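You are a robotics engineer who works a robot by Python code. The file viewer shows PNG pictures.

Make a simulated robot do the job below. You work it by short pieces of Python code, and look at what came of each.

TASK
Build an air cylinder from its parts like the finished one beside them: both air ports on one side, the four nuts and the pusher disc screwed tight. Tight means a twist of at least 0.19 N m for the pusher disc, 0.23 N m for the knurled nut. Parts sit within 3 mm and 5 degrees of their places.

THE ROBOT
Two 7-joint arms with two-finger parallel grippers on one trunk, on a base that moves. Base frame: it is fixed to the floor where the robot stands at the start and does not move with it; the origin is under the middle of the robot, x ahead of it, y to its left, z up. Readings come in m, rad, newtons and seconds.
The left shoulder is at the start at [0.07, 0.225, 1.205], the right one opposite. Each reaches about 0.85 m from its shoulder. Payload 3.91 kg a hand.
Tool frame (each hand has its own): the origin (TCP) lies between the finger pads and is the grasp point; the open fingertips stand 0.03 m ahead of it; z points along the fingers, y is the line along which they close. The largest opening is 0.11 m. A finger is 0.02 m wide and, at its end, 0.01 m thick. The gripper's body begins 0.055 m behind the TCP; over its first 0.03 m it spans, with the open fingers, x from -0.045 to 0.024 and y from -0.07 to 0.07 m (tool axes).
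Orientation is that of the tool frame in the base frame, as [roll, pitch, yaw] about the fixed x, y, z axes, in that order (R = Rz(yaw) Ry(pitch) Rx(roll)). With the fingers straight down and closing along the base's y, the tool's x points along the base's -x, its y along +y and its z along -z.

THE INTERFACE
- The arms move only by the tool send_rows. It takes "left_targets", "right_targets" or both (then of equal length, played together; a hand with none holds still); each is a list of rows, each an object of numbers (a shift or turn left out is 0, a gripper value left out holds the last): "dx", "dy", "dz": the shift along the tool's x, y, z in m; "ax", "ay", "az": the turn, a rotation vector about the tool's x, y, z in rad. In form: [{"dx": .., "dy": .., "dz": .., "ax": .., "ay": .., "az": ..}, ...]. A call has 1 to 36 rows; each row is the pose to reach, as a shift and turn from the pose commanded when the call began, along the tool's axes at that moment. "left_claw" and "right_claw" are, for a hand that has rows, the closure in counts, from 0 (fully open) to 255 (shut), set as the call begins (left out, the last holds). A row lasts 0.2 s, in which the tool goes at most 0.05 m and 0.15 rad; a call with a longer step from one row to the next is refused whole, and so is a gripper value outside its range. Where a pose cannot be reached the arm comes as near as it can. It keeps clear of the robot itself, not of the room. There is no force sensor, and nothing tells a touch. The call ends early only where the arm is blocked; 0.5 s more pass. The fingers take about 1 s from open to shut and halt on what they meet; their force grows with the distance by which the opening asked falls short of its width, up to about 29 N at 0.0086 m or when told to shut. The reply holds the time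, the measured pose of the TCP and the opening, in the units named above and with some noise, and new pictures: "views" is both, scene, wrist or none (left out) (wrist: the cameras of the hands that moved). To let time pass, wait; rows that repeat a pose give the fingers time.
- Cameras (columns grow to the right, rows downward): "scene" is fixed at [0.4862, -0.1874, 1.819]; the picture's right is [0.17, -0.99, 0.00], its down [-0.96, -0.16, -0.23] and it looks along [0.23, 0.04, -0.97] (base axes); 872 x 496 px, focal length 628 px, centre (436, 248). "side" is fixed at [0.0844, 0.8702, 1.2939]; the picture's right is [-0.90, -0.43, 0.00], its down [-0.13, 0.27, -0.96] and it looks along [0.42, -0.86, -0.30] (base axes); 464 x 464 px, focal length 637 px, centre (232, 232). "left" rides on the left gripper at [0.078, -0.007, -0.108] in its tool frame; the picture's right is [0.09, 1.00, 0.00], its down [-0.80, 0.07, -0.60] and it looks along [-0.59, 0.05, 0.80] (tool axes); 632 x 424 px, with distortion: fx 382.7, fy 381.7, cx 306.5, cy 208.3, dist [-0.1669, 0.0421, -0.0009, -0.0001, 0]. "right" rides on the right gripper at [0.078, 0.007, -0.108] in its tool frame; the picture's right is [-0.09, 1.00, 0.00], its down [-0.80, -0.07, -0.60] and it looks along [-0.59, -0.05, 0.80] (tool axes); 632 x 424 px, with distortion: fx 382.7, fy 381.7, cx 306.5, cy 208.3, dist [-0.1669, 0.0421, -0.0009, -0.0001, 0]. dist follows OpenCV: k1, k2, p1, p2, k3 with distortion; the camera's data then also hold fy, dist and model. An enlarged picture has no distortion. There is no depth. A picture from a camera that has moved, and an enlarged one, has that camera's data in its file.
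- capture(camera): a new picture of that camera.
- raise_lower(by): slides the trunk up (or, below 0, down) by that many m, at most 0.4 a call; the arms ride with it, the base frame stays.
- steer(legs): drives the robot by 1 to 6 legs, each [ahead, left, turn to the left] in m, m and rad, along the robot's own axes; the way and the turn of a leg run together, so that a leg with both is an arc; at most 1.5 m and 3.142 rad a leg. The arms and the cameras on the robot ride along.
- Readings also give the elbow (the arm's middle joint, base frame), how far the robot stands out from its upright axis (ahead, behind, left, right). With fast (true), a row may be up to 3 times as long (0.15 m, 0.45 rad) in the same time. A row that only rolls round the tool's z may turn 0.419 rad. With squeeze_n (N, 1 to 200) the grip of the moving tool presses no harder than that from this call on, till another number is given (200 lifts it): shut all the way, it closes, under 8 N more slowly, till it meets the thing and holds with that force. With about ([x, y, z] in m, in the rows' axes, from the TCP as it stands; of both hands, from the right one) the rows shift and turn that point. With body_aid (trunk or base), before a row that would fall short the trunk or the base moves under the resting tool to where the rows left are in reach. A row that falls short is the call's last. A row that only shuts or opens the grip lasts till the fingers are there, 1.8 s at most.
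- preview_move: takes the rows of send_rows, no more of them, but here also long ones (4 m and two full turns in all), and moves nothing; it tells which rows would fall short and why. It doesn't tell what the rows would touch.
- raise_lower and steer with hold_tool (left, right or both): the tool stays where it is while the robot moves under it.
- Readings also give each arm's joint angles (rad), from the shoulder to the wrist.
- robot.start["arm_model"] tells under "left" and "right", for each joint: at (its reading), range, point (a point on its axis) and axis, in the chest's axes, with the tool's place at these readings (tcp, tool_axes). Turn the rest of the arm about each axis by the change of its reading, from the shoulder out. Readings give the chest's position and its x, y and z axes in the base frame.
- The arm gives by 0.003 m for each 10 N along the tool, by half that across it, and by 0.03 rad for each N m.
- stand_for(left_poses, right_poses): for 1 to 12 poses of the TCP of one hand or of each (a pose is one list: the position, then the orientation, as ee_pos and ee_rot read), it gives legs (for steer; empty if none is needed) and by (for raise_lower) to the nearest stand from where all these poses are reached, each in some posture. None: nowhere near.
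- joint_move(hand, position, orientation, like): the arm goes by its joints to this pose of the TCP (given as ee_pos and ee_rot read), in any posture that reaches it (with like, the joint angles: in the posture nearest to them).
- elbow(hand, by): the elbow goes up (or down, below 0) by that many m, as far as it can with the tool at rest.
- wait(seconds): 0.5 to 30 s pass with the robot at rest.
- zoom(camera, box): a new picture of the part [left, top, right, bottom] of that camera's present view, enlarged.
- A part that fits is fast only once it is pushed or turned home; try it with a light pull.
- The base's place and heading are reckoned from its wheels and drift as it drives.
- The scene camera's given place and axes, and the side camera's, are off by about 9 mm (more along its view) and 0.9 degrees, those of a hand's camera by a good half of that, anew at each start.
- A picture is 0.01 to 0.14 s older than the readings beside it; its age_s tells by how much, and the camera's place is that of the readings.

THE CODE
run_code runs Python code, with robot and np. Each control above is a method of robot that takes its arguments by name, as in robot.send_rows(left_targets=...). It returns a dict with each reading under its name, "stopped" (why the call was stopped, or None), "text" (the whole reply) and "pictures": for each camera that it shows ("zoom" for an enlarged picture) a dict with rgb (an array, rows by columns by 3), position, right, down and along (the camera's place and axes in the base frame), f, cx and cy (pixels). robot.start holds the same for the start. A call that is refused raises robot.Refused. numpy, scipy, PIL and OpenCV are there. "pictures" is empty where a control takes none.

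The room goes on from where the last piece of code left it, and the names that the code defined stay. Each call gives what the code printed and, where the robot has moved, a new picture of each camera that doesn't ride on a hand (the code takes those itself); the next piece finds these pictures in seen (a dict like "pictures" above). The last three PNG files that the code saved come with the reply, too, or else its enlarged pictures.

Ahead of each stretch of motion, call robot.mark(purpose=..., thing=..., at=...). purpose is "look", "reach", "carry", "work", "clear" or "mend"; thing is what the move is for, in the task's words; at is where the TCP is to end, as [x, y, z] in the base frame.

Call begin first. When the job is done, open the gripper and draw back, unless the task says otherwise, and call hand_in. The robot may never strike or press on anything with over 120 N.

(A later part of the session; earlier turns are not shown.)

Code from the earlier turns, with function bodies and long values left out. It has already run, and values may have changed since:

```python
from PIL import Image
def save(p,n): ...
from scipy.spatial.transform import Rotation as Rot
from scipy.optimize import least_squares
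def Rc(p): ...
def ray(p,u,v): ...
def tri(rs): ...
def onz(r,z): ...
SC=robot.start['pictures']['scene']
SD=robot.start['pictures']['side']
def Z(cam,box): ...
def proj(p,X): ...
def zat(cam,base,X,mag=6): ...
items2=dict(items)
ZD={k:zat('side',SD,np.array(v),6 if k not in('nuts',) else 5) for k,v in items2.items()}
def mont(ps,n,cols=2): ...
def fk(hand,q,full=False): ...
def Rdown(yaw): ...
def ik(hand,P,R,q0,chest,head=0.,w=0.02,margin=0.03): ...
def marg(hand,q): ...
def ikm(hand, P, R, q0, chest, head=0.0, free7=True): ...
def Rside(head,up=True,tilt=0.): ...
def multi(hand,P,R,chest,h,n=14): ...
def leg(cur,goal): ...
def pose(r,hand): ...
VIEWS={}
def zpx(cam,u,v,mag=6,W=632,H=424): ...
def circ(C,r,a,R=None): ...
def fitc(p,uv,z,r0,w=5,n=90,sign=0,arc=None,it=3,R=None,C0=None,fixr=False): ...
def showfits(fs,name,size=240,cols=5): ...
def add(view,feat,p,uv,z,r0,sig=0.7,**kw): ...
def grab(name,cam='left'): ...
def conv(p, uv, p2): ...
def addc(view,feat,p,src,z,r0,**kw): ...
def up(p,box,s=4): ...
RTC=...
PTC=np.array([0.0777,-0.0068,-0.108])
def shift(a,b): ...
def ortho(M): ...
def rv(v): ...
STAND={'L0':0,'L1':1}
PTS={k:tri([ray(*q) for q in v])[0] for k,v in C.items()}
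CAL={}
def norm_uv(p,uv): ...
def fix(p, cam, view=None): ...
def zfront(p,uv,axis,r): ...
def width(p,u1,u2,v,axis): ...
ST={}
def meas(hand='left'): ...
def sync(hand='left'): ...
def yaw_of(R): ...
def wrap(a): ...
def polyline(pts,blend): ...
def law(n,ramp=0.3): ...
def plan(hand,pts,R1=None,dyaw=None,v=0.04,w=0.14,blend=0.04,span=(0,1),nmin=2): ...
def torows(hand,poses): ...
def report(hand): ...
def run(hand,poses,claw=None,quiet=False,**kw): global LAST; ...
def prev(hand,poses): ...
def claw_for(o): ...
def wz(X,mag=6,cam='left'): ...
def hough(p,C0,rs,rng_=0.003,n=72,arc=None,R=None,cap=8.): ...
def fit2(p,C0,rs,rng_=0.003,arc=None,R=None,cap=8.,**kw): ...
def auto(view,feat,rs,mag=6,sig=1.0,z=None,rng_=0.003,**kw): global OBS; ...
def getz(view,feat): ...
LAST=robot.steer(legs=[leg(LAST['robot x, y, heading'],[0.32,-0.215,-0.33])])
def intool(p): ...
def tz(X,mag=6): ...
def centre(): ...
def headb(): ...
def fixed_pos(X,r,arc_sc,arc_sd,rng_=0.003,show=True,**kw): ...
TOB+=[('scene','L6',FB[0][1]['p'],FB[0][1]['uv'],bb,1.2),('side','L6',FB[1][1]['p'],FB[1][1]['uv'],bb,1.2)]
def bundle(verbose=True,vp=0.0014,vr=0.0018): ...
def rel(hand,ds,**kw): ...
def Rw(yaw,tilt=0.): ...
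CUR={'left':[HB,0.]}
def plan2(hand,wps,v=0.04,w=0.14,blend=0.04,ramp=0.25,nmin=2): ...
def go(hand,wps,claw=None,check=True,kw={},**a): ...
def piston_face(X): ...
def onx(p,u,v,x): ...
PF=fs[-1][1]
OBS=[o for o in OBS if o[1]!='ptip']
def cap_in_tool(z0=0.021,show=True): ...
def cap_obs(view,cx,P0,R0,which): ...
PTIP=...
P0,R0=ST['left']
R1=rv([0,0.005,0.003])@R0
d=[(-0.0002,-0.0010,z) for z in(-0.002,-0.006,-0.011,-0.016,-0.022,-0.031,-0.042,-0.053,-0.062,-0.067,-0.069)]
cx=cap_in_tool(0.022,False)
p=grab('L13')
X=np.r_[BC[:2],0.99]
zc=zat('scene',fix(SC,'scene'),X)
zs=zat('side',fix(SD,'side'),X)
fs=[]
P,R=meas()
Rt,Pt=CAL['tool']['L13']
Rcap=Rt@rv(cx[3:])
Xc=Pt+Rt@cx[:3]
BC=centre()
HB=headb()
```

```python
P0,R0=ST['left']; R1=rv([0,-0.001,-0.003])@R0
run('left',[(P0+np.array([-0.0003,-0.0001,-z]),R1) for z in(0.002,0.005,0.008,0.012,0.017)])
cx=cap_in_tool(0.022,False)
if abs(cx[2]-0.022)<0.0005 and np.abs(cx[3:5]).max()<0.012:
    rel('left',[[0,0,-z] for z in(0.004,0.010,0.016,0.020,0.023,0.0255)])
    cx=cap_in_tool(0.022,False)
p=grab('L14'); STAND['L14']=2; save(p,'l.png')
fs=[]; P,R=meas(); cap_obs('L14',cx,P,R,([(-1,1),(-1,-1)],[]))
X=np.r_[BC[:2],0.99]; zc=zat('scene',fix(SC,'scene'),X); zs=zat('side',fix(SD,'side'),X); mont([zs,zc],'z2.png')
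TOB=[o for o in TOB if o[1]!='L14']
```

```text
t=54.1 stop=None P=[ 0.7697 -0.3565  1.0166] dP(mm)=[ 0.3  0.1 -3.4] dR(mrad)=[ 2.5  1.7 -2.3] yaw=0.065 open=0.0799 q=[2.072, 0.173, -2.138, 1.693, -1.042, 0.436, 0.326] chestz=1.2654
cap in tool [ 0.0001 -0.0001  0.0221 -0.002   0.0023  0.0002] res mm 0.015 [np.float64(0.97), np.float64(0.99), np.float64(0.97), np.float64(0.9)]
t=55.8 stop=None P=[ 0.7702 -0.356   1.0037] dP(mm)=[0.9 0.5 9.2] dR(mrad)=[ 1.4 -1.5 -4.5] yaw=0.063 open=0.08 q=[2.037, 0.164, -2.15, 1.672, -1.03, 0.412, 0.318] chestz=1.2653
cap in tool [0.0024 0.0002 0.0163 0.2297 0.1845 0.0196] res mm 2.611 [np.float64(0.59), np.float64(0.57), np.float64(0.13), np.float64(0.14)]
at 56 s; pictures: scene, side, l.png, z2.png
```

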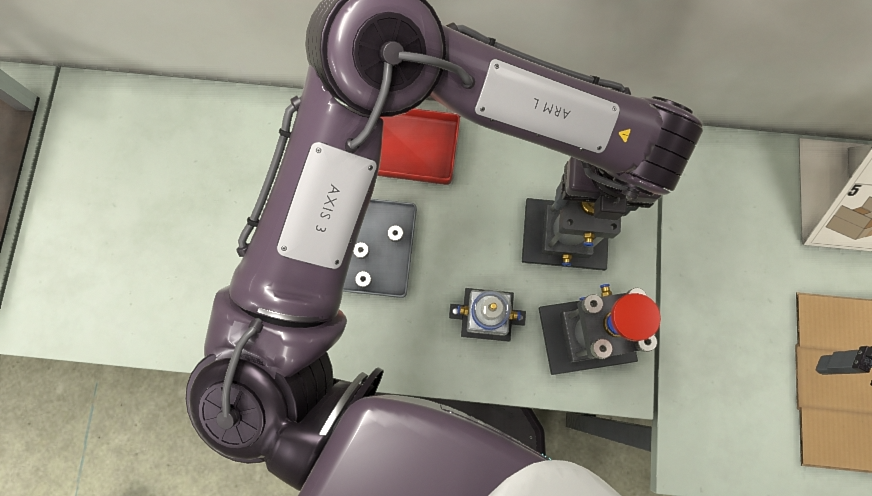

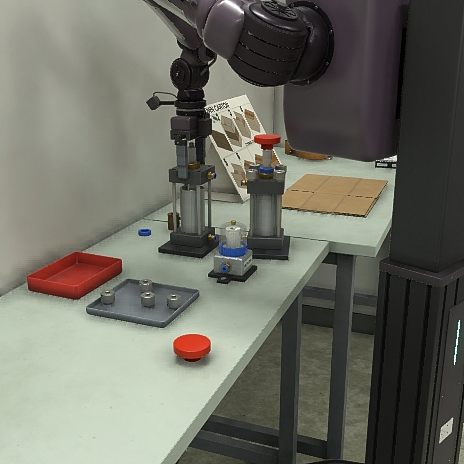

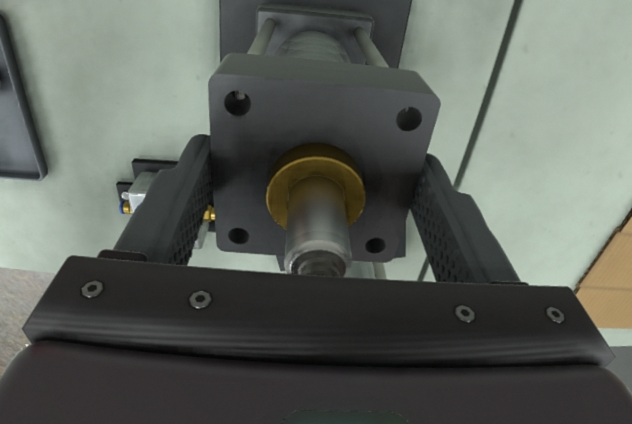

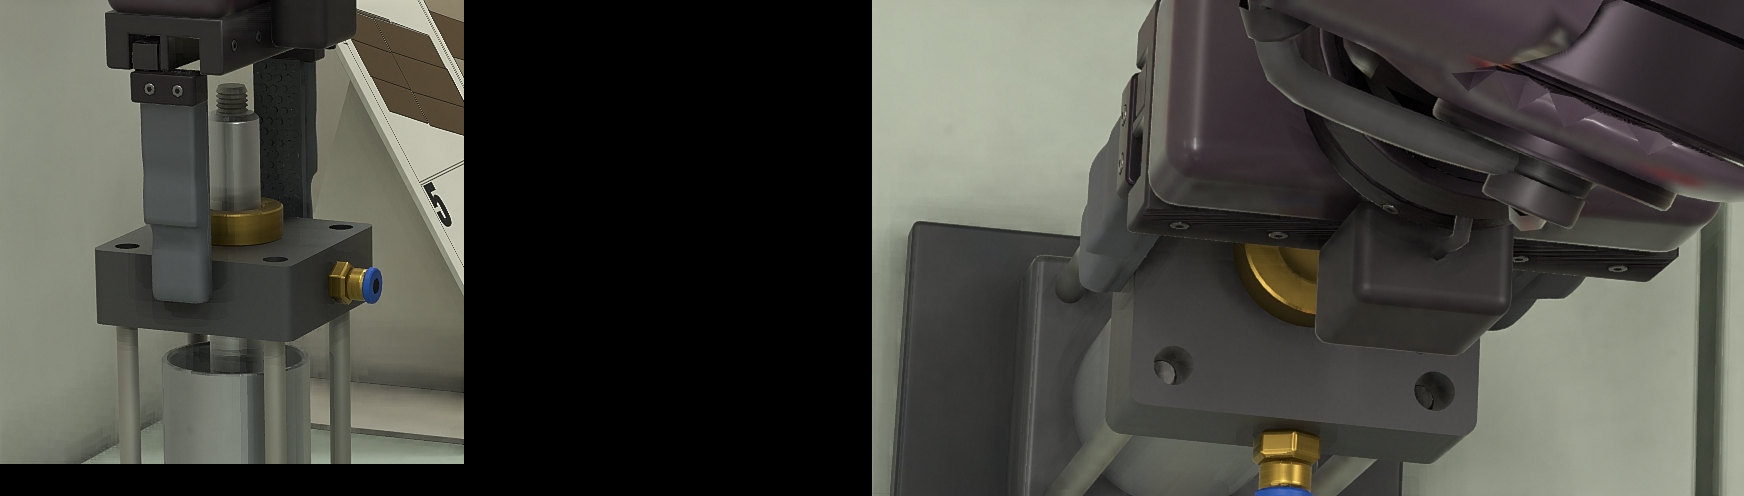

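```python
cx=cap_in_tool(0.016,True)
fs=[]; P,R=meas(); cap_obs('L14',cx,P,R,([(-1,1),(-1,-1)],[(1,-1),(-1,-1),(-1,1)]))
showfits(fs,'z3.png',size=240,cols=5)
bundle(False); Rt,Pt=CAL['tool']['L14']
Rcap=Rt@rv(cx[3:]); Xc=Pt+Rt@cx[:3]; BC=centre();HB=headb()
print('tool',Pt,Rot.from_matrix(Rt@Rw(HB).T).as_rotvec())
print('cap top',Xc,'bottom',Xc+Rcap[:,2]*0.029,'rot err',Rot.from_matrix(Rcap@Rw(HB).T).as_rotvec(),'base',BC,'cmd',ST['left'][0])
for (sx,sy),k in{(1,-1):'rodFL',(1,1):'rodFR',(-1,-1):'rodNL',(-1,1):'rodNR'}.items(): print(k,np.round((Xc+Rcap@[sx*.02967,sy*.02967,0.029]-PTS[k])*1000,2),np.round((Xc+Rcap@[sx*.02967,sy*.02967,0.0]-PTS[k])*1000,2))
Image.fromarray(up(zs,(80,60,400,400),3)).save('z2.png')
zb=zat('side',SD,np.array(items2['base'])); print('base shift',shift(ZD['base']['rgb'][260:400,20:400],zb['rgb'][260:400,20:400]))
```

```text
cap in tool [-0.0003 -0.0001  0.016  -0.0005  0.0035 -0.0016] res mm 0.006 [np.float64(0.92), np.float64(0.92), np.float64(0.87), np.float64(0.92)]
rms 0.39573261427348994 []
tool [ 0.7695 -0.3559  1.0042] [ 0.0013  0.0028 -0.0037]
cap top [ 0.7691 -0.3558  0.9882] bottom [ 0.7692 -0.3558  0.9592] rot err [ 0.001  -0.0008 -0.0021] base [ 0.7697 -0.355   0.9784] cmd [ 0.7694 -0.3566  0.9945]
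rodFL [ -0.51  -0.8  -19.06] [-0.54 -0.83  9.94]
rodFR [ -0.63  -0.88 -19.12] [-0.65 -0.9   9.88]
rodNL [ -0.51  -0.71 -19.14] [-0.53 -0.74  9.86]
rodNR [ -0.67  -0.76 -19.2 ] [-0.7  -0.79  9.8 ]
base shift ((-0.034351067392805135, 0.042704968498739504), 0.6356814970020894)
at 56 s; pictures: z1.png, z3.png, z2.png
```

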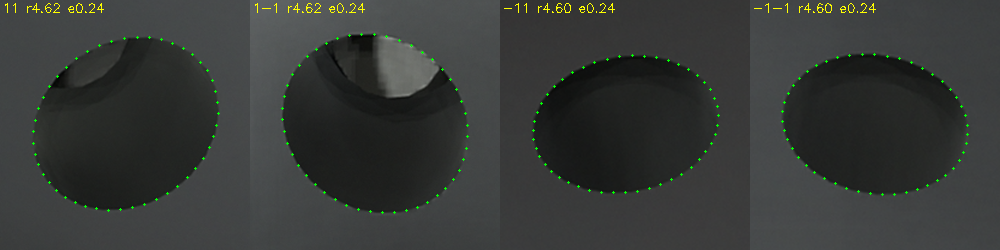

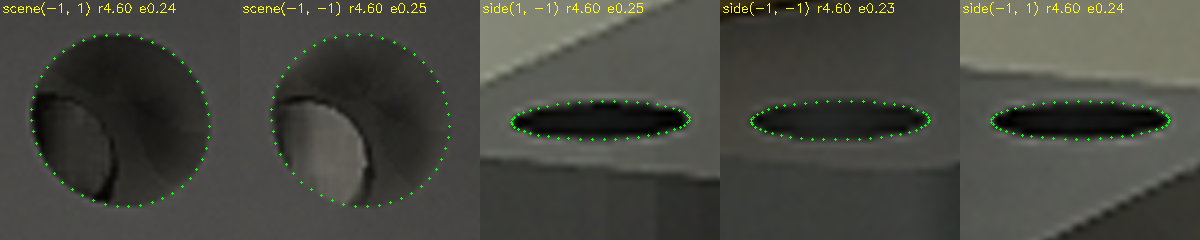

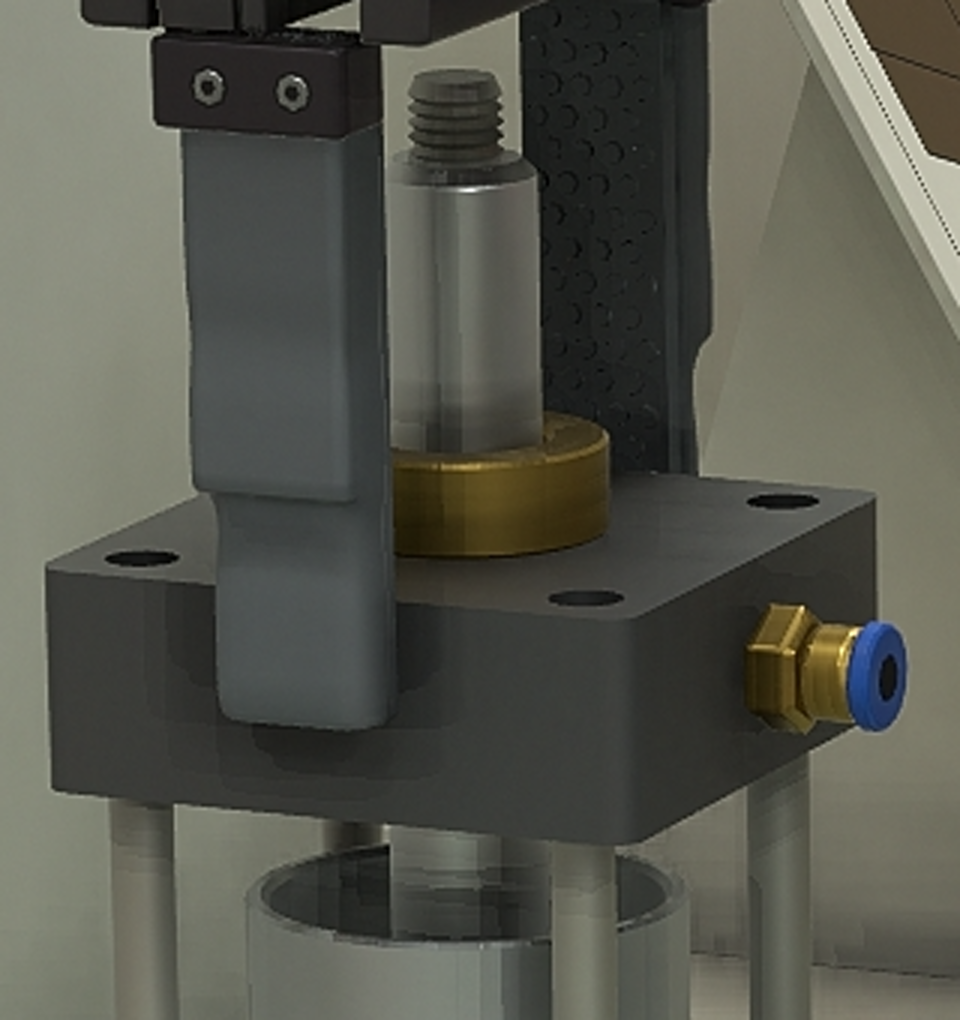

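```python
robot.mark(purpose='mend',thing='top cap',at=[0.7697,-0.355,0.991])
rel('left',[[0,0,0.005],[0.0002,0.0003,0.011],[0.0005,0.0009,0.0135]])
def locate(view,extra_t=[],extra_w=[]):
    # pose of the tool from this view's observations alone, the map held fixed
    p=VIEWS[view]['p']; R0=ortho(Rc(p))@RTC.T; P0=np.array(p['position'])-R0@PTC; d=CAL['left']; Rtc=RTC@rv(d[:3]); Ptc=PTC+RTC@d[3:]
    ob=[(PTS[o[1]],norm_uv(o[2],o[3]),o[2]['f']/o[4]) for o in OBS if o[0]==view]; tb=[(o[0],np.array(o[4]),norm_uv(o[2],o[3]),o[2]['f']/o[5]) for o in TOB if o[1]==view and o[0]!='left']
    def f(x):
        R=rv(x[:3])@R0;P=P0+x[3:];e=[x[:3]/0.0012,x[3:]/0.0016]
        for X,n,w in ob: c=(X-P-R@Ptc)@(R@Rtc); e.append((c[:2]/c[2]-n)*w)
        for cam,X,n,w in tb: Rk,Pk=CAL['cams'][cam]; c=(R@X+P-Pk)@Rk; e.append((c[:2]/c[2]-n)*w)
        return np.concatenate(e)
    s=least_squares(f,np.zeros(6),x_scale=1e-3,loss='soft_l1',f_scale=2); x=s.x
    print(view,'corr',np.round(x*1000,1),'maxres',round(np.abs(s.fun[6:]).max(),1) if len(s.fun)>6 else None)
    return P0+x[3:],rv(x[:3])@R0
def forget(view):
    global OBS,TOB
    OBS=[o for o in OBS if o[0]!=view]; TOB=[o for o in TOB if o[1]!=view]
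def cap_world(z0):
    global fs,cx
    cx=cap_in_tool(z0,False); grab('tmp'); fs=[]; P,R=meas(); cap_obs('tmp',cx,P,R,([(-1,1),(-1,-1)],[(1,-1),(-1,-1),(-1,1)])); Pt,Rt=locate('tmp'); forget('tmp')
    Rcap=Rt@rv(cx[3:]); Xc=Pt+Rt@cx[:3]; print('tool',Pt,'cap top',Xc,'off mm',np.round((Xc+Rcap[:,2]*0.029-centre())[:2]*1000,2),'rot err',Rot.from_matrix(Rcap@Rw(HB).T).as_rotvec()); return Xc,Rcap
Xc,Rcap=cap_world(0.016)
```

```text
t=56.9 stop=None P=[ 0.7692 -0.3554  1.003 ] dP(mm)=[-0.6  0.3 -5. ] dR(mrad)=[-2.5  2.8 -5.8] yaw=0.062 open=0.0799 q=[2.044, 0.18, -2.147, 1.693, -1.031, 0.408, 0.321] chestz=1.2641
cap in tool [-0.0003 -0.0001  0.016  -0.0009  0.0041 -0.001 ] res mm 0.013 [np.float64(0.92), np.float64(0.9), np.float64(0.85), np.float64(0.9)]
tmp corr [ 0.1 -0.   0.1  0.9  0.6  1.7] maxres 0.3
tool [ 0.7702 -0.3548  1.0047] cap top [ 0.7697 -0.3547  0.9887] off mm [-0.08  0.16] rot err [-0.003   0.0026 -0.0039]
at 57 s; pictures: scene, side, 388_zoom.png, 391_zoom.png, 392_zoom.png
```

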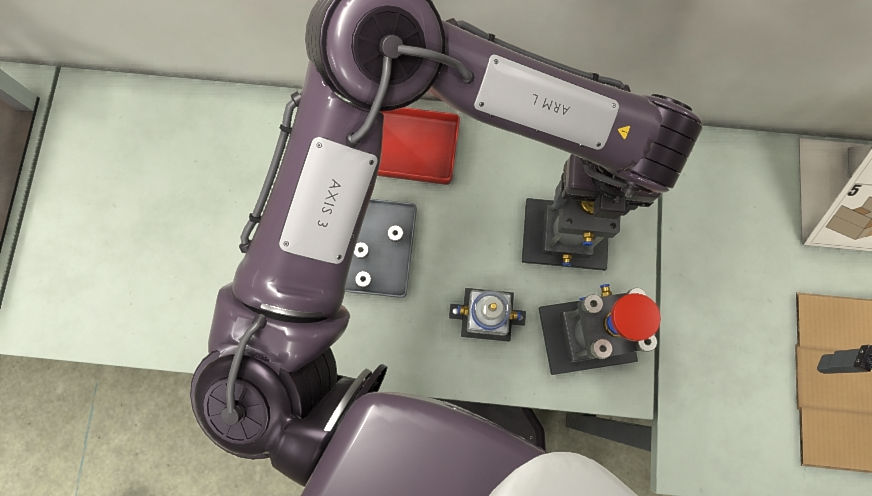

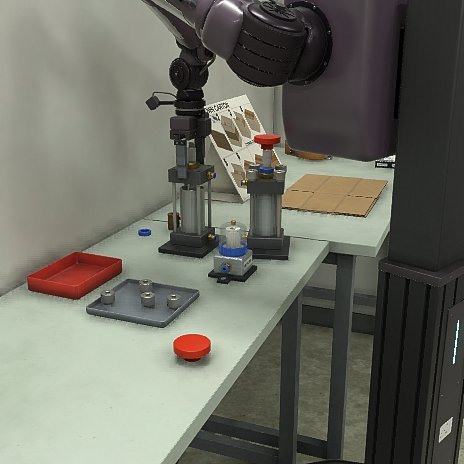

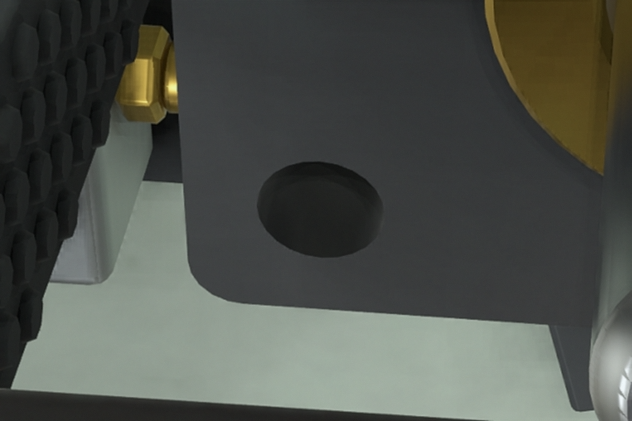

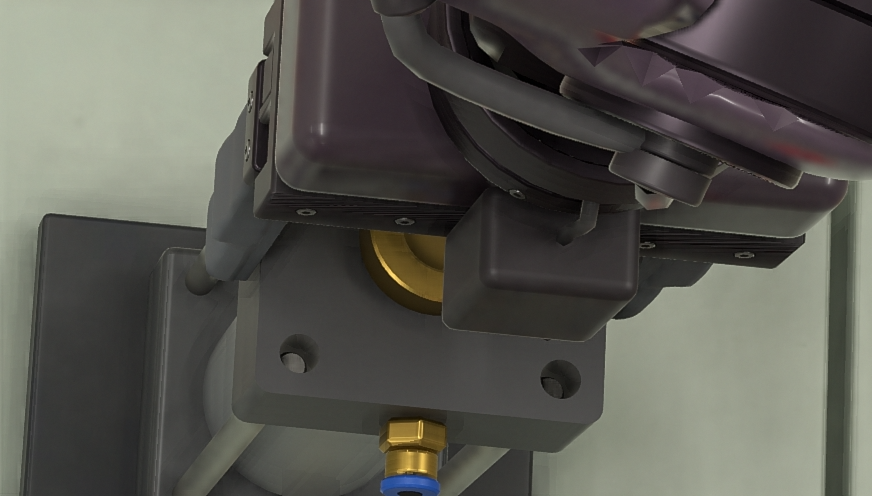

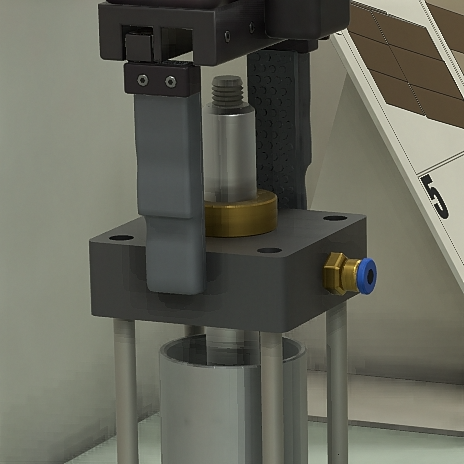

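```python
P0,R0=ST['left']; R1=rv([0.001,-0.001,0.002])@R0
run('left',[(P0+np.array([0,0,-z]),R1) for z in(0.0015,0.0035,0.0055)])
Xc,Rcap=cap_world(0.016)
if Xc[2]<0.9855:
    robot.mark(purpose='carry',thing='top cap',at=[0.7697,-0.355,0.991])
    dz=Xc[2]-0.9750; off=(centre()-Xc)[:2]*0.7
    rel('left',[[off[0],off[1],-dz*k] for k in(0.35,0.75,1)])
    Xc,Rcap=cap_world(0.016)
zs=zat('side',fix(SD,'side'),np.r_[BC[:2],0.99]); Image.fromarray(up(zs,(80,40,400,400),2)).save('z2.png')
```

```text
t=57.9 stop=None P=[ 0.7686 -0.355   0.9986] dP(mm)=[-1.2  0.6 -3.9] dR(mrad)=[-3.3  3.9 -6.5] yaw=0.063 open=0.0799 q=[2.033, 0.178, -2.15, 1.693, -1.026, 0.396, 0.323] chestz=1.2643
cap in tool [-0.0003 -0.0001  0.016  -0.0008  0.004  -0.0011] res mm 0.014 [np.float64(0.85), np.float64(0.79), np.float64(0.84), np.float64(0.9)]
tmp corr [0.  0.  0.1 1.3 0.6 1.9] maxres 0.5
tool [ 0.7699 -0.3544  1.0005] cap top [ 0.7695 -0.3544  0.9845] off mm [-0.35  0.54] rot err [-0.0028  0.0028 -0.0026]
t=58.7 stop=None P=[ 0.7701 -0.3553  0.9897] dP(mm)=[ 0.   0.8 -3.3] dR(mrad)=[-2.   2.8 -6.2] yaw=0.064 open=0.0799 q=[2.012, 0.171, -2.157, 1.682, -1.018, 0.382, 0.321] chestz=1.2643
cap in tool [-0.0003 -0.0001  0.0158  0.0044 -0.0003  0.0005] res mm 0.01 [np.float64(0.71), np.float64(0.74), np.float64(0.6), np.float64(0.62)]
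tmp corr [-0.1 -0.4 -0.1 -0.4  0.4  1.8] maxres 25.8
tool [ 0.7697 -0.3549  0.9914] cap top [ 0.7693 -0.3549  0.9756] off mm [-0.65  0.22] rot err [ 0.0033  0.0059 -0.004 ]
at 59 s; pictures: scene, side, z2.png
```

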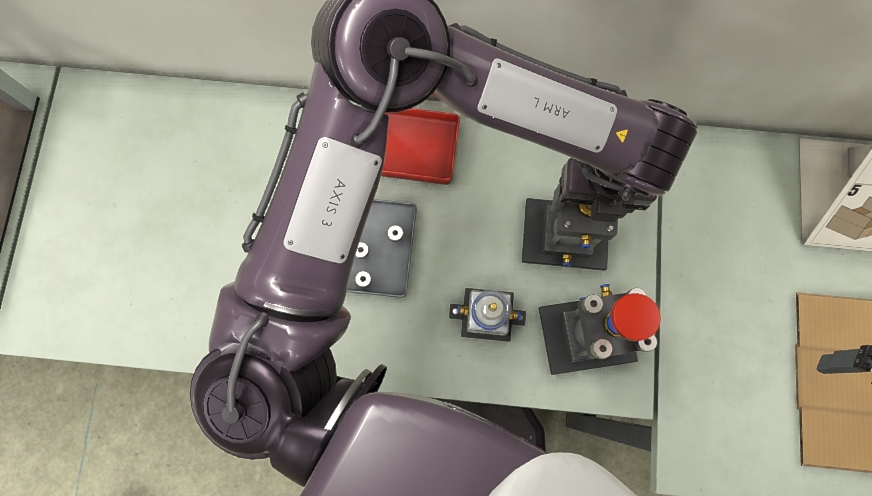

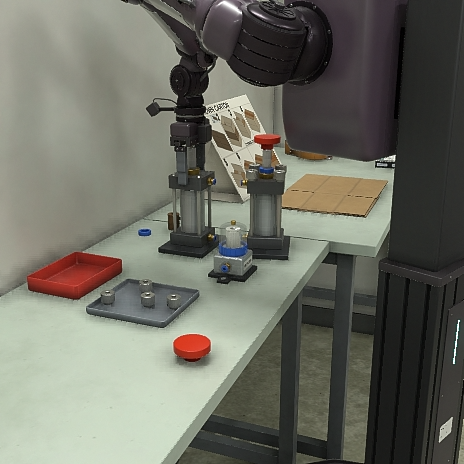

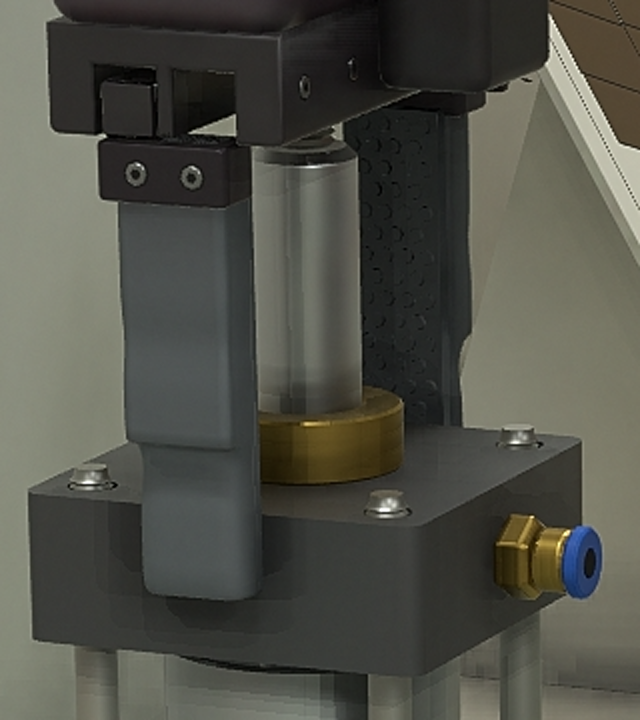

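```python
rel('left',[[0.0003,-0.0001,-0.0012]],quiet=True)
robot.mark(purpose='clear',thing='top cap',at=[0.77,-0.355,1.08])
P0,R0=ST['left']; run('left',[(P0,R0)],claw=claw_for(0.092))
zs=zat('side',fix(SD,'side'),np.r_[BC[:2],0.99]); Image.fromarray(up(zs,(80,40,400,400),2)).save('z2.png')
zf=fix(zs,'side'); fs=[]
for k in('rodFL','rodNL','rodNR'):
    X=np.r_[PTS[k][:2],0.9713]; F=fit2(zf,X,(0.0046,0.0046),rng_=0.012,fixr=True,cap=4,arc=(20,210)); o,d=ray(zf,*F['uv']); t=(X[:2]-o[:2])@d[:2]/(d[:2]@d[:2]); print(k,o+t*d,F['score']); fs.append((k,F))
showfits(fs,'z1.png',size=240,cols=3)
```

```text
t=59.8 stop=None P=[ 0.769  -0.3562  0.9901] dP(mm)=[-1.4 -0.  -1.7] dR(mrad)=[-2.8 -0.9 -4.8] yaw=0.065 open=0.0918 q=[2.023, 0.161, -2.169, 1.682, -1.004, 0.389, 0.33] chestz=1.2641
rodFL [ 0.7969 -0.3237  0.9713] 0.9487045316449234
rodNL [ 0.7375 -0.3277  0.9713] 0.900262526477208
rodNR [ 0.7475 -0.3837  0.9743] 0.95224586578885
at 60 s; pictures: scene, side, z2.png, z1.png
```

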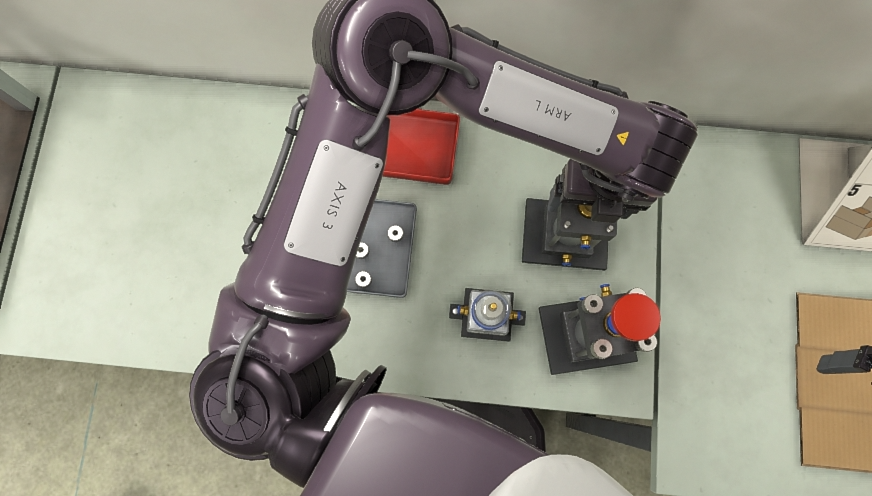

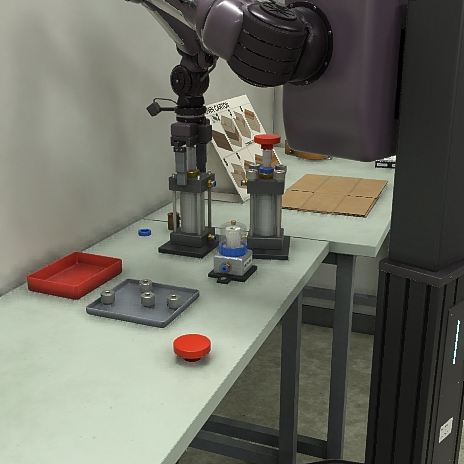

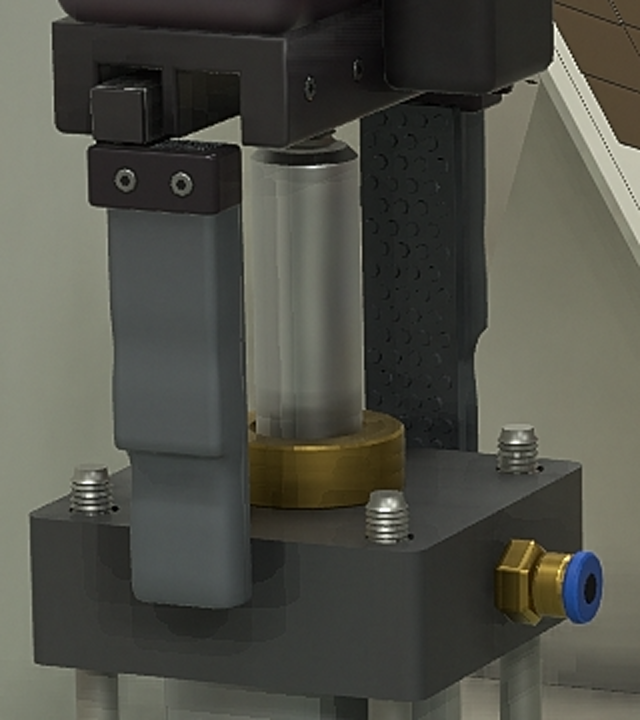

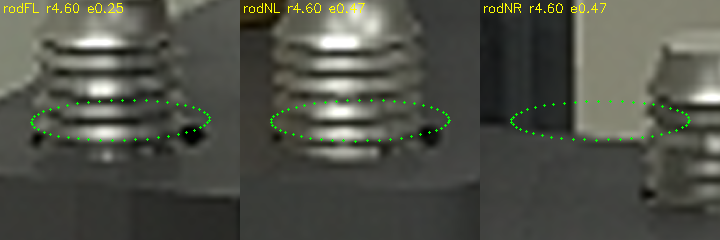

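```python
ST['left']=(np.array([0.7697,-0.355,0.992]),ST['left'][1]); CUR['left']=[HB,0.]
N=PTS['nutB']; HN=2.55
robot.mark(purpose='reach',thing='knurled nut',at=[float(N[0]),float(N[1]),0.849])
go('left',[([0.7697,-0.355,1.095],0.5,0),([0.745,-0.22,1.07],1.5,0),([N[0],N[1]-0.005,0.93],2.4,0),([N[0],N[1],0.875],HN,0)],claw=claw_for(0.085),blend=[0.025,0.08,0.04])
p=grab('L15'); STAND['L15']=2; save(p,'l.png')
```

```text
t=65.1 stop=None P=[ 0.7235 -0.079   0.8717] dP(mm)=[ 2.7 -0.5 -3.3] dR(mrad)=[-0.4  4.7  0.6] yaw=2.551 open=0.0846 q=[1.672, 1.152, -2.196, 2.169, -1.094, -0.253, 2.258] chestz=1.2639
at 65 s; pictures: scene, side, l.png
```

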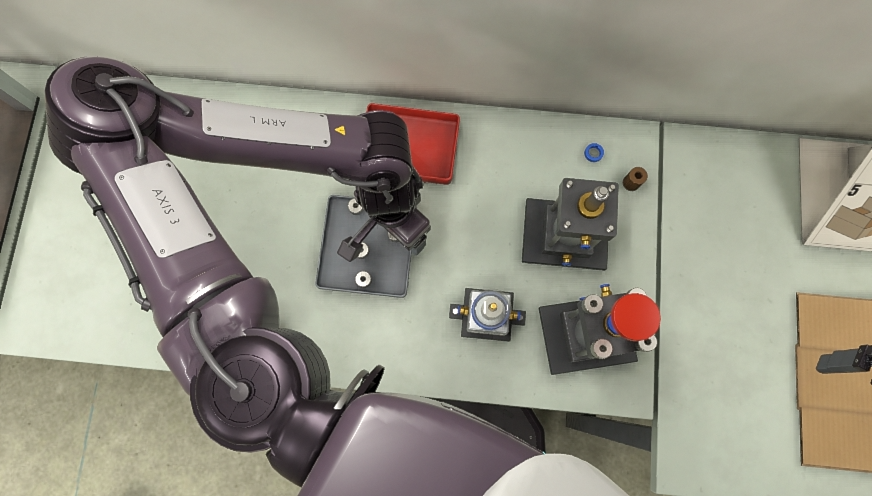

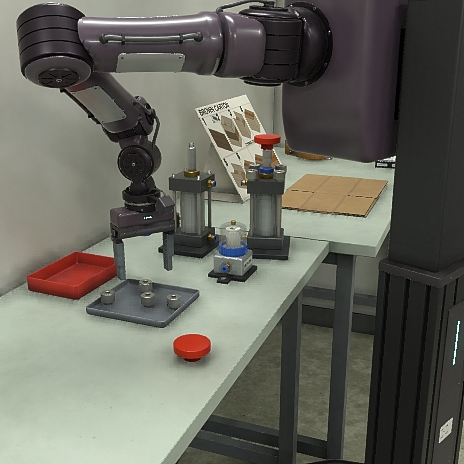

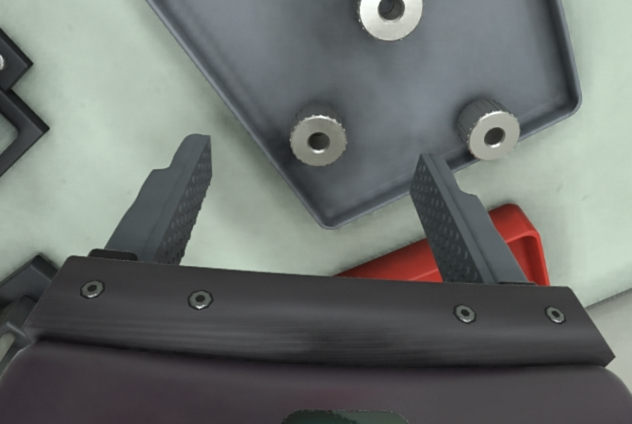

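```python
fs=[]
for k in('nutA','nutB','nutC'): auto('L15',k,(0.0050,0.0052),rng_=0.005,cap=4,sig=1.5)
PTS['bush2']=np.r_[centre()[:2],0.9825]
zc=zat('scene',fix(SC,'scene'),PTS['bush2']); zs=zat('side',fix(SD,'side'),np.r_[centre()[:2],1.0]); REFSIDE=zs; REFSCENE=zc
auto('scene','bush2',(0.0171,0.0171),z=zc,fixr=True,rng_=0.002)
auto('side','bush2',(0.0171,0.0171),z=zs,fixr=True,rng_=0.004,arc=(0,230),sig=1.5)
PTS['ptip']=np.r_[centre()[:2],1.0446]
auto('scene','ptip',(0.0049,0.0049),z=zc,fixr=True,rng_=0.003,cap=4)
auto('side','ptip',(0.0049,0.0049),z=zs,fixr=True,rng_=0.004,cap=3,sig=1.2)
bundle(False); Rt,Pt=CAL['tool']['L15']
print({k:PTS[k] for k in('nutA','nutB','nutC','nutD','bush2','ptip')},centre(),Pt)
zw=fix(getz('L15','nutB'),'left','L15'); F=fit2(zw,PTS['nutB'],(0.0110,0.0126),rng_=0.0005,cap=4); print(F['r'],F['C']-PTS['nutB']); fs.append(('outer',F))
F=fit2(zw,PTS['nutB'],(0.005,0.0052),rng_=0.0005,cap=4); print(F['r'],F['C']-PTS['nutB'])
showfits(fs,'z1.png',size=300,cols=4); mont([zs,zc],'z2.png')
```

```text
L15 nutA moved mm [0.39 2.21 0.  ] r 5.1 score 0.99
L15 nutB moved mm [0.63 2.6  0.  ] r 5.09 score 0.98
L15 nutC moved mm [0.82 2.26 0.  ] r 5.09 score 0.76
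scene bush2 moved mm [-0.19 -0.52  0.  ] r 17.1 score 0.84
side bush2 moved mm [-2.48  4.    0.  ] r 17.1 score 0.94
scene ptip moved mm [-0.24 -0.81  0.  ] r 4.9 score 1.0
side ptip moved mm [-0.72  0.03  0.  ] r 4.9 score 0.99
rms 0.39525685568812796 []
{'nutA': array([ 0.7556, -0.0059,  0.8276]), 'nutB': array([ 0.721 , -0.0782,  0.8276]), 'nutC': array([ 0.684 , -0.0283,  0.8276]), 'nutD': array([ 0.6377, -0.0411,  0.8276]), 'bush2': array([ 0.77  , -0.3555,  0.9812]), 'ptip': array([ 0.7696, -0.3556,  1.0444])} [ 0.7698 -0.3548  0.9783] [ 0.7226 -0.081   0.8724]
0.012297016871015937 [-0.0003  0.0001  0.    ]
0.005123997901229761 [0. 0. 0.]
at 65 s; pictures: z1.png, z2.png
```

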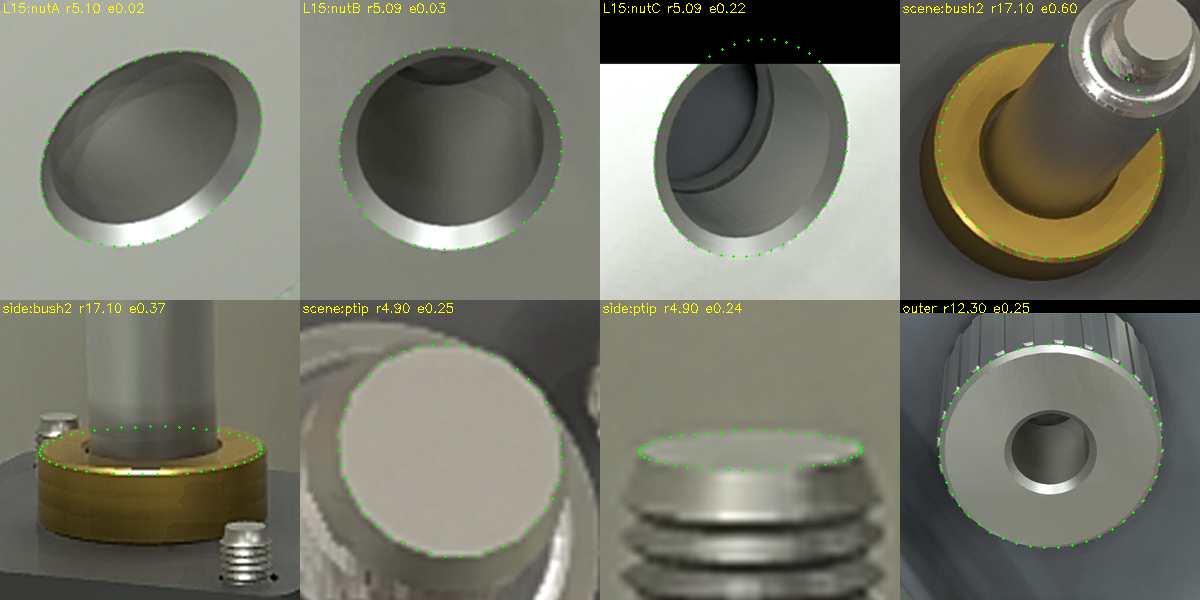

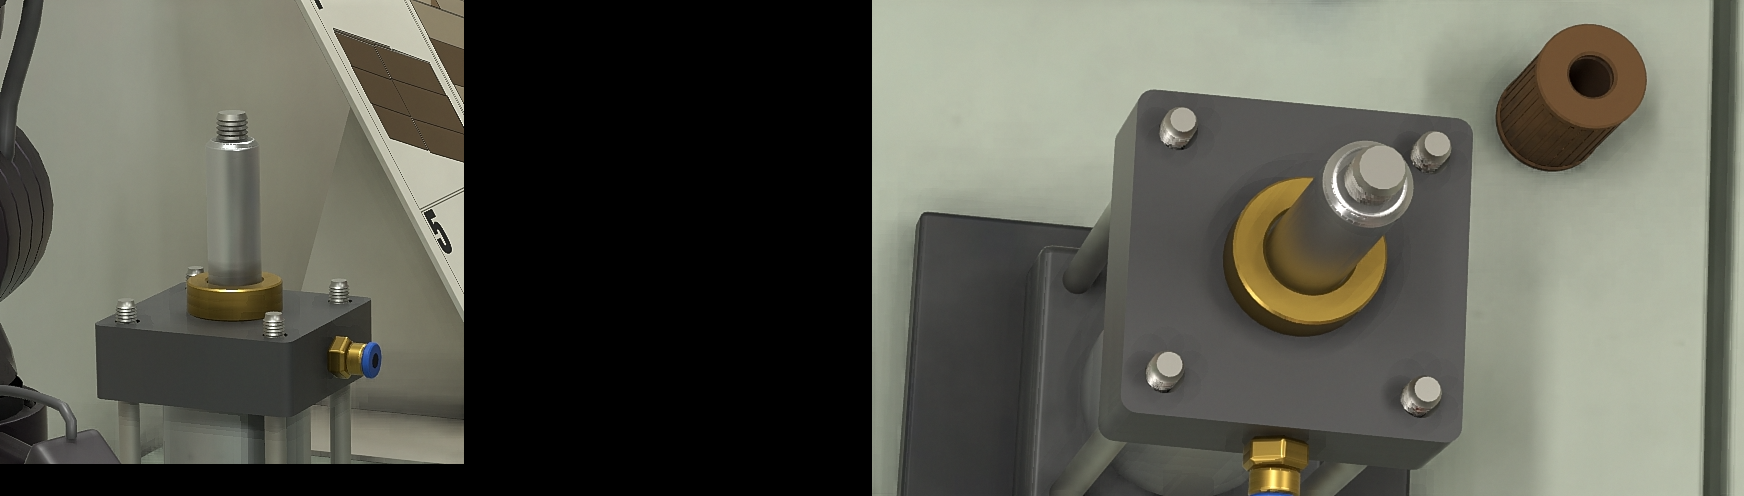

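```python
def nut_in_tool(z0=0.021,rng_=0.004,name='z1.png'):
    X=np.array([0,0,z0]); zt=tz(X,6); s,Cc,r=hough(zt,X,(0.00495,0.00525),rng_,cap=4); F=fitc(zt,None,None,r,C0=Cc,w=2,n=180)
    Xn=zt['position']+(F['C']-zt['position'])*0.00511/F['r']; print('nut in tool',Xn,'score',round(s,2),'med',round(F['med'],2))
    if name: showfits([('nut',F)],name,size=200,cols=1)
    return Xn,s,F
N=PTS['nutB']; ST['left']=(Pt,ST['left'][1])
go('left',[([N[0],N[1],0.8486],HN,0)],claw=claw_for(0.042),v=0.01)
Xn,s,F=nut_in_tool()
```

```text
t=66.4 stop=None P=[ 0.7186 -0.0769  0.8474] dP(mm)=[-2.4  1.3 -1.2] dR(mrad)=[ 1.7 -0.1 -0.5] yaw=2.550 open=0.0418 q=[1.606, 1.129, -2.213, 2.131, -1.028, -0.3, 2.229] chestz=1.2639
nut in tool [-0.      0.0016  0.021 ] score 0.98 med 0.24
at 66 s; pictures: scene, side, z1.png
```

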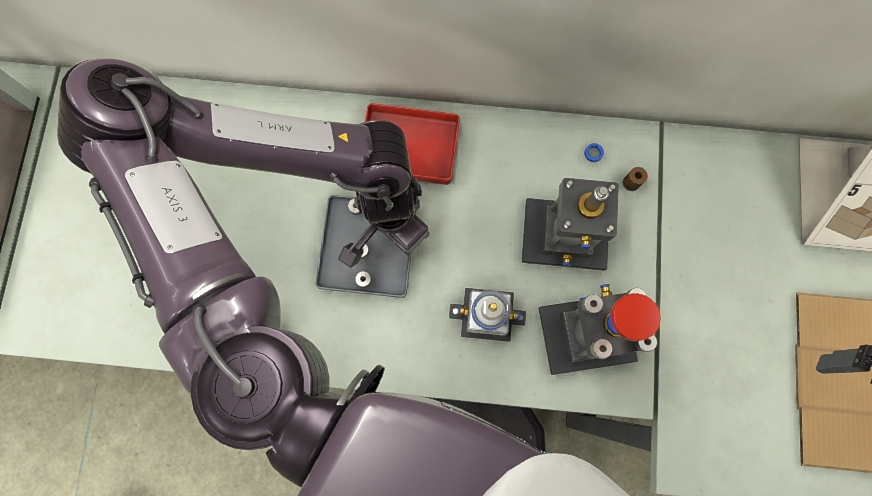

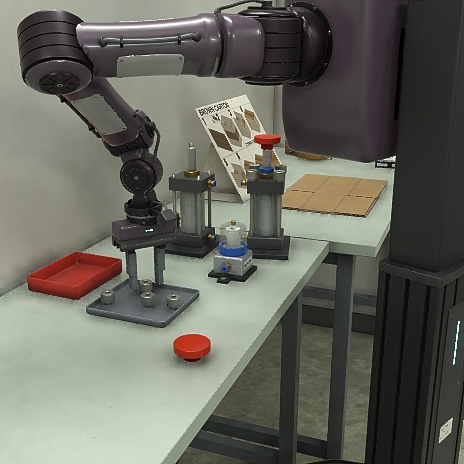

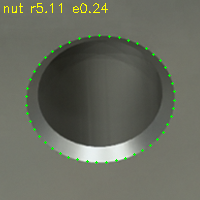

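```python
P0,R0=ST['left']; Pn=P0+R0@np.array([0,0.0012,0])
run('left',[(Pn,R0)]*4,claw=255)
Xn,s,F=nut_in_tool(name=None)
Rk=PTS['rodNL']
if 0.02<LAST['left_opening']<0.028:
    robot.mark(purpose='carry',thing='knurled nut',at=[float(Rk[0]),float(Rk[1]),1.018])
    ST['left']=(np.array([N[0],N[1],0.8486]),R0)
    go('left',[([N[0],N[1]-0.005,0.93],HN,0),([Rk[0]-0.005,-0.24,1.052],HN,0),([Rk[0],Rk[1],1.052],HN,0),([Rk[0],Rk[1],1.028],HN,0)],blend=[0.05,0.06,0.02])
    Xn,s,F=nut_in_tool(name=None)
p=grab('L16'); STAND['L16']=2; save(p,'l.png')
X=np.r_[centre()[:2],1.0]; zc=zat('scene',fix(SC,'scene'),X); zs=zat('side',fix(SD,'side'),X); mont([zs,zc],'z2.png')
```

```text
t=67.5 stop=None P=[ 0.7201 -0.0755  0.8474] dP(mm)=[-1.6  1.7 -1.2] dR(mrad)=[ 3.4  1.4 -2.1] yaw=2.548 open=0.0236 q=[1.606, 1.133, -2.211, 2.128, -1.028, -0.297, 2.224] chestz=1.2639
nut in tool [-0.0002 -0.0001  0.0203] score 0.94 med 0.23
t=71.1 stop=None P=[ 0.7371 -0.3212  1.0261] dP(mm)=[-1.1  6.  -1.9] dR(mrad)=[-3.   1.6 -3. ] yaw=2.547 open=0.0236 q=[1.972, 0.351, -1.937, 1.88, -1.241, 0.286, 2.824] chestz=1.2647
nut in tool [-0.0003 -0.0001  0.0205] score 0.99 med 0.25
at 71 s; pictures: scene, side, l.png, z2.png
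```

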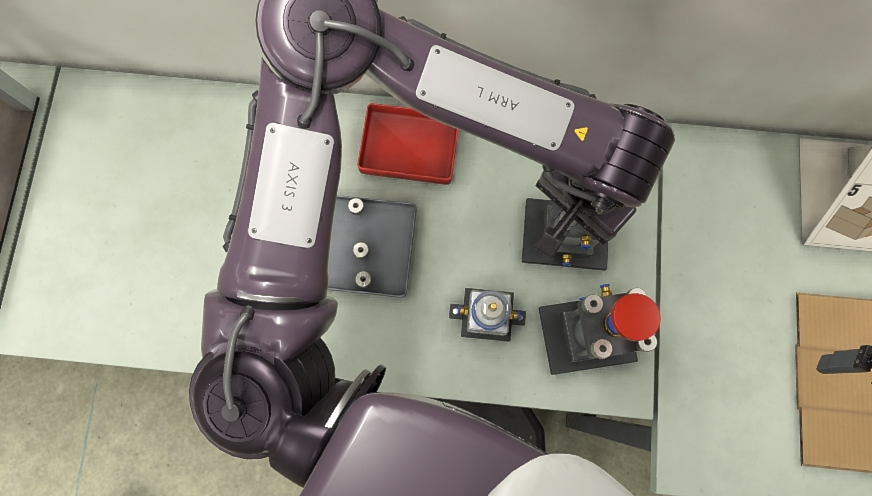

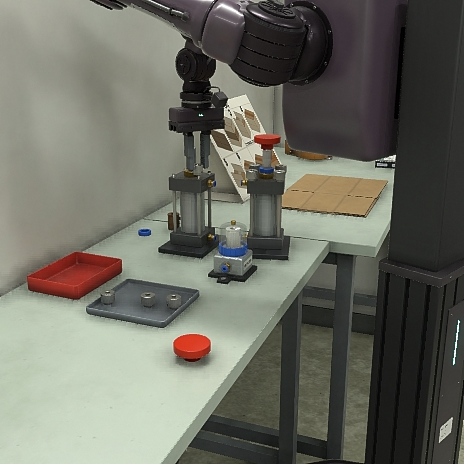

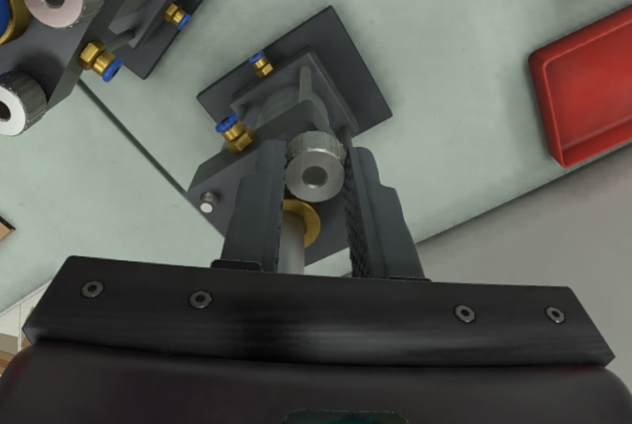

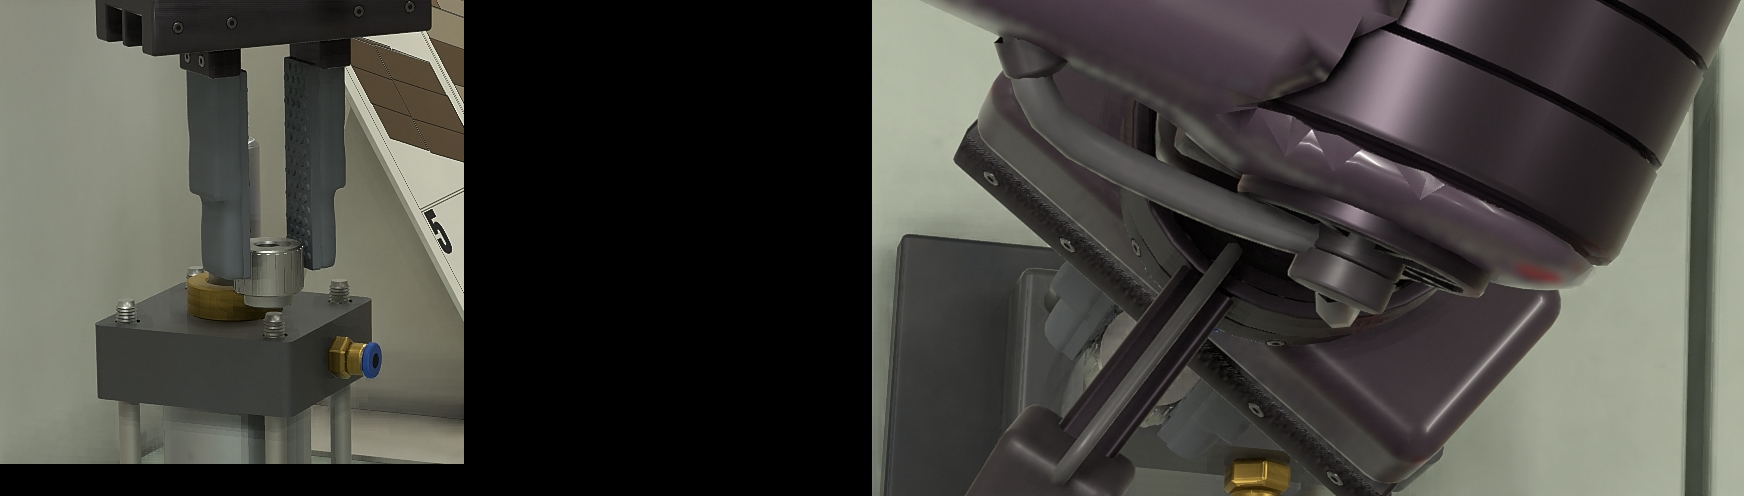

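```python
def side_nut(view,Xn,P,R):
    X=P+R@Xn; z=zat('side',fix(SD,'side'),X); zf=fix(z,'side')
    # search in the picture plane: slide the centre sideways and in height
    best=None
    for dz in np.arange(-0.003,0.0031,0.002):
        s,Cc,r=hough(zf,X+[0,0,dz],(0.00511,0.00511),0.005,cap=6)
        if best is None or s>best[0]: best=(s,Cc)
    F=fitc(zf,None,None,0.00511,C0=best[1],w=2,fixr=True); F['score']=best[0]; fs.append(('side nut',F)); TOB.append(('side',view,z,F['uv'],Xn,1.2)); return F
fs=[]
auto('L16','rodNR',(0.0028,0.003),rng_=0.005,cap=4,sig=1.5)
P,R=locate('L16'); side_nut('L16',Xn,P,R); P,R=locate('L16')
print('nut top',P+R@Xn,'bottom off mm',np.round((P+R@(Xn+[0,0,0.0215])-PTS['rodNL'])*1000,2),'cmd',ST['left'][0])
showfits(fs,'z1.png',size=300,cols=2)
Image.fromarray(up(zs,(210,215,330,345),6)).save('z2.png')
```

```text
L16 rodNR moved mm [-0.2   0.19  0.  ] r 2.95 score 1.0
L16 corr [-0.  -0.   0.   0.1 -0.1  0.1] maxres 0.0
L16 corr [-0.2  0.  -0.2  1.8 -2.1 -3.2] maxres 1.7
nut top [ 0.7391 -0.3237  1.0025] bottom off mm [0.82 3.42 2.65] cmd [ 0.7382 -0.3272  1.028 ]
at 71 s; pictures: z1.png, z2.png
```

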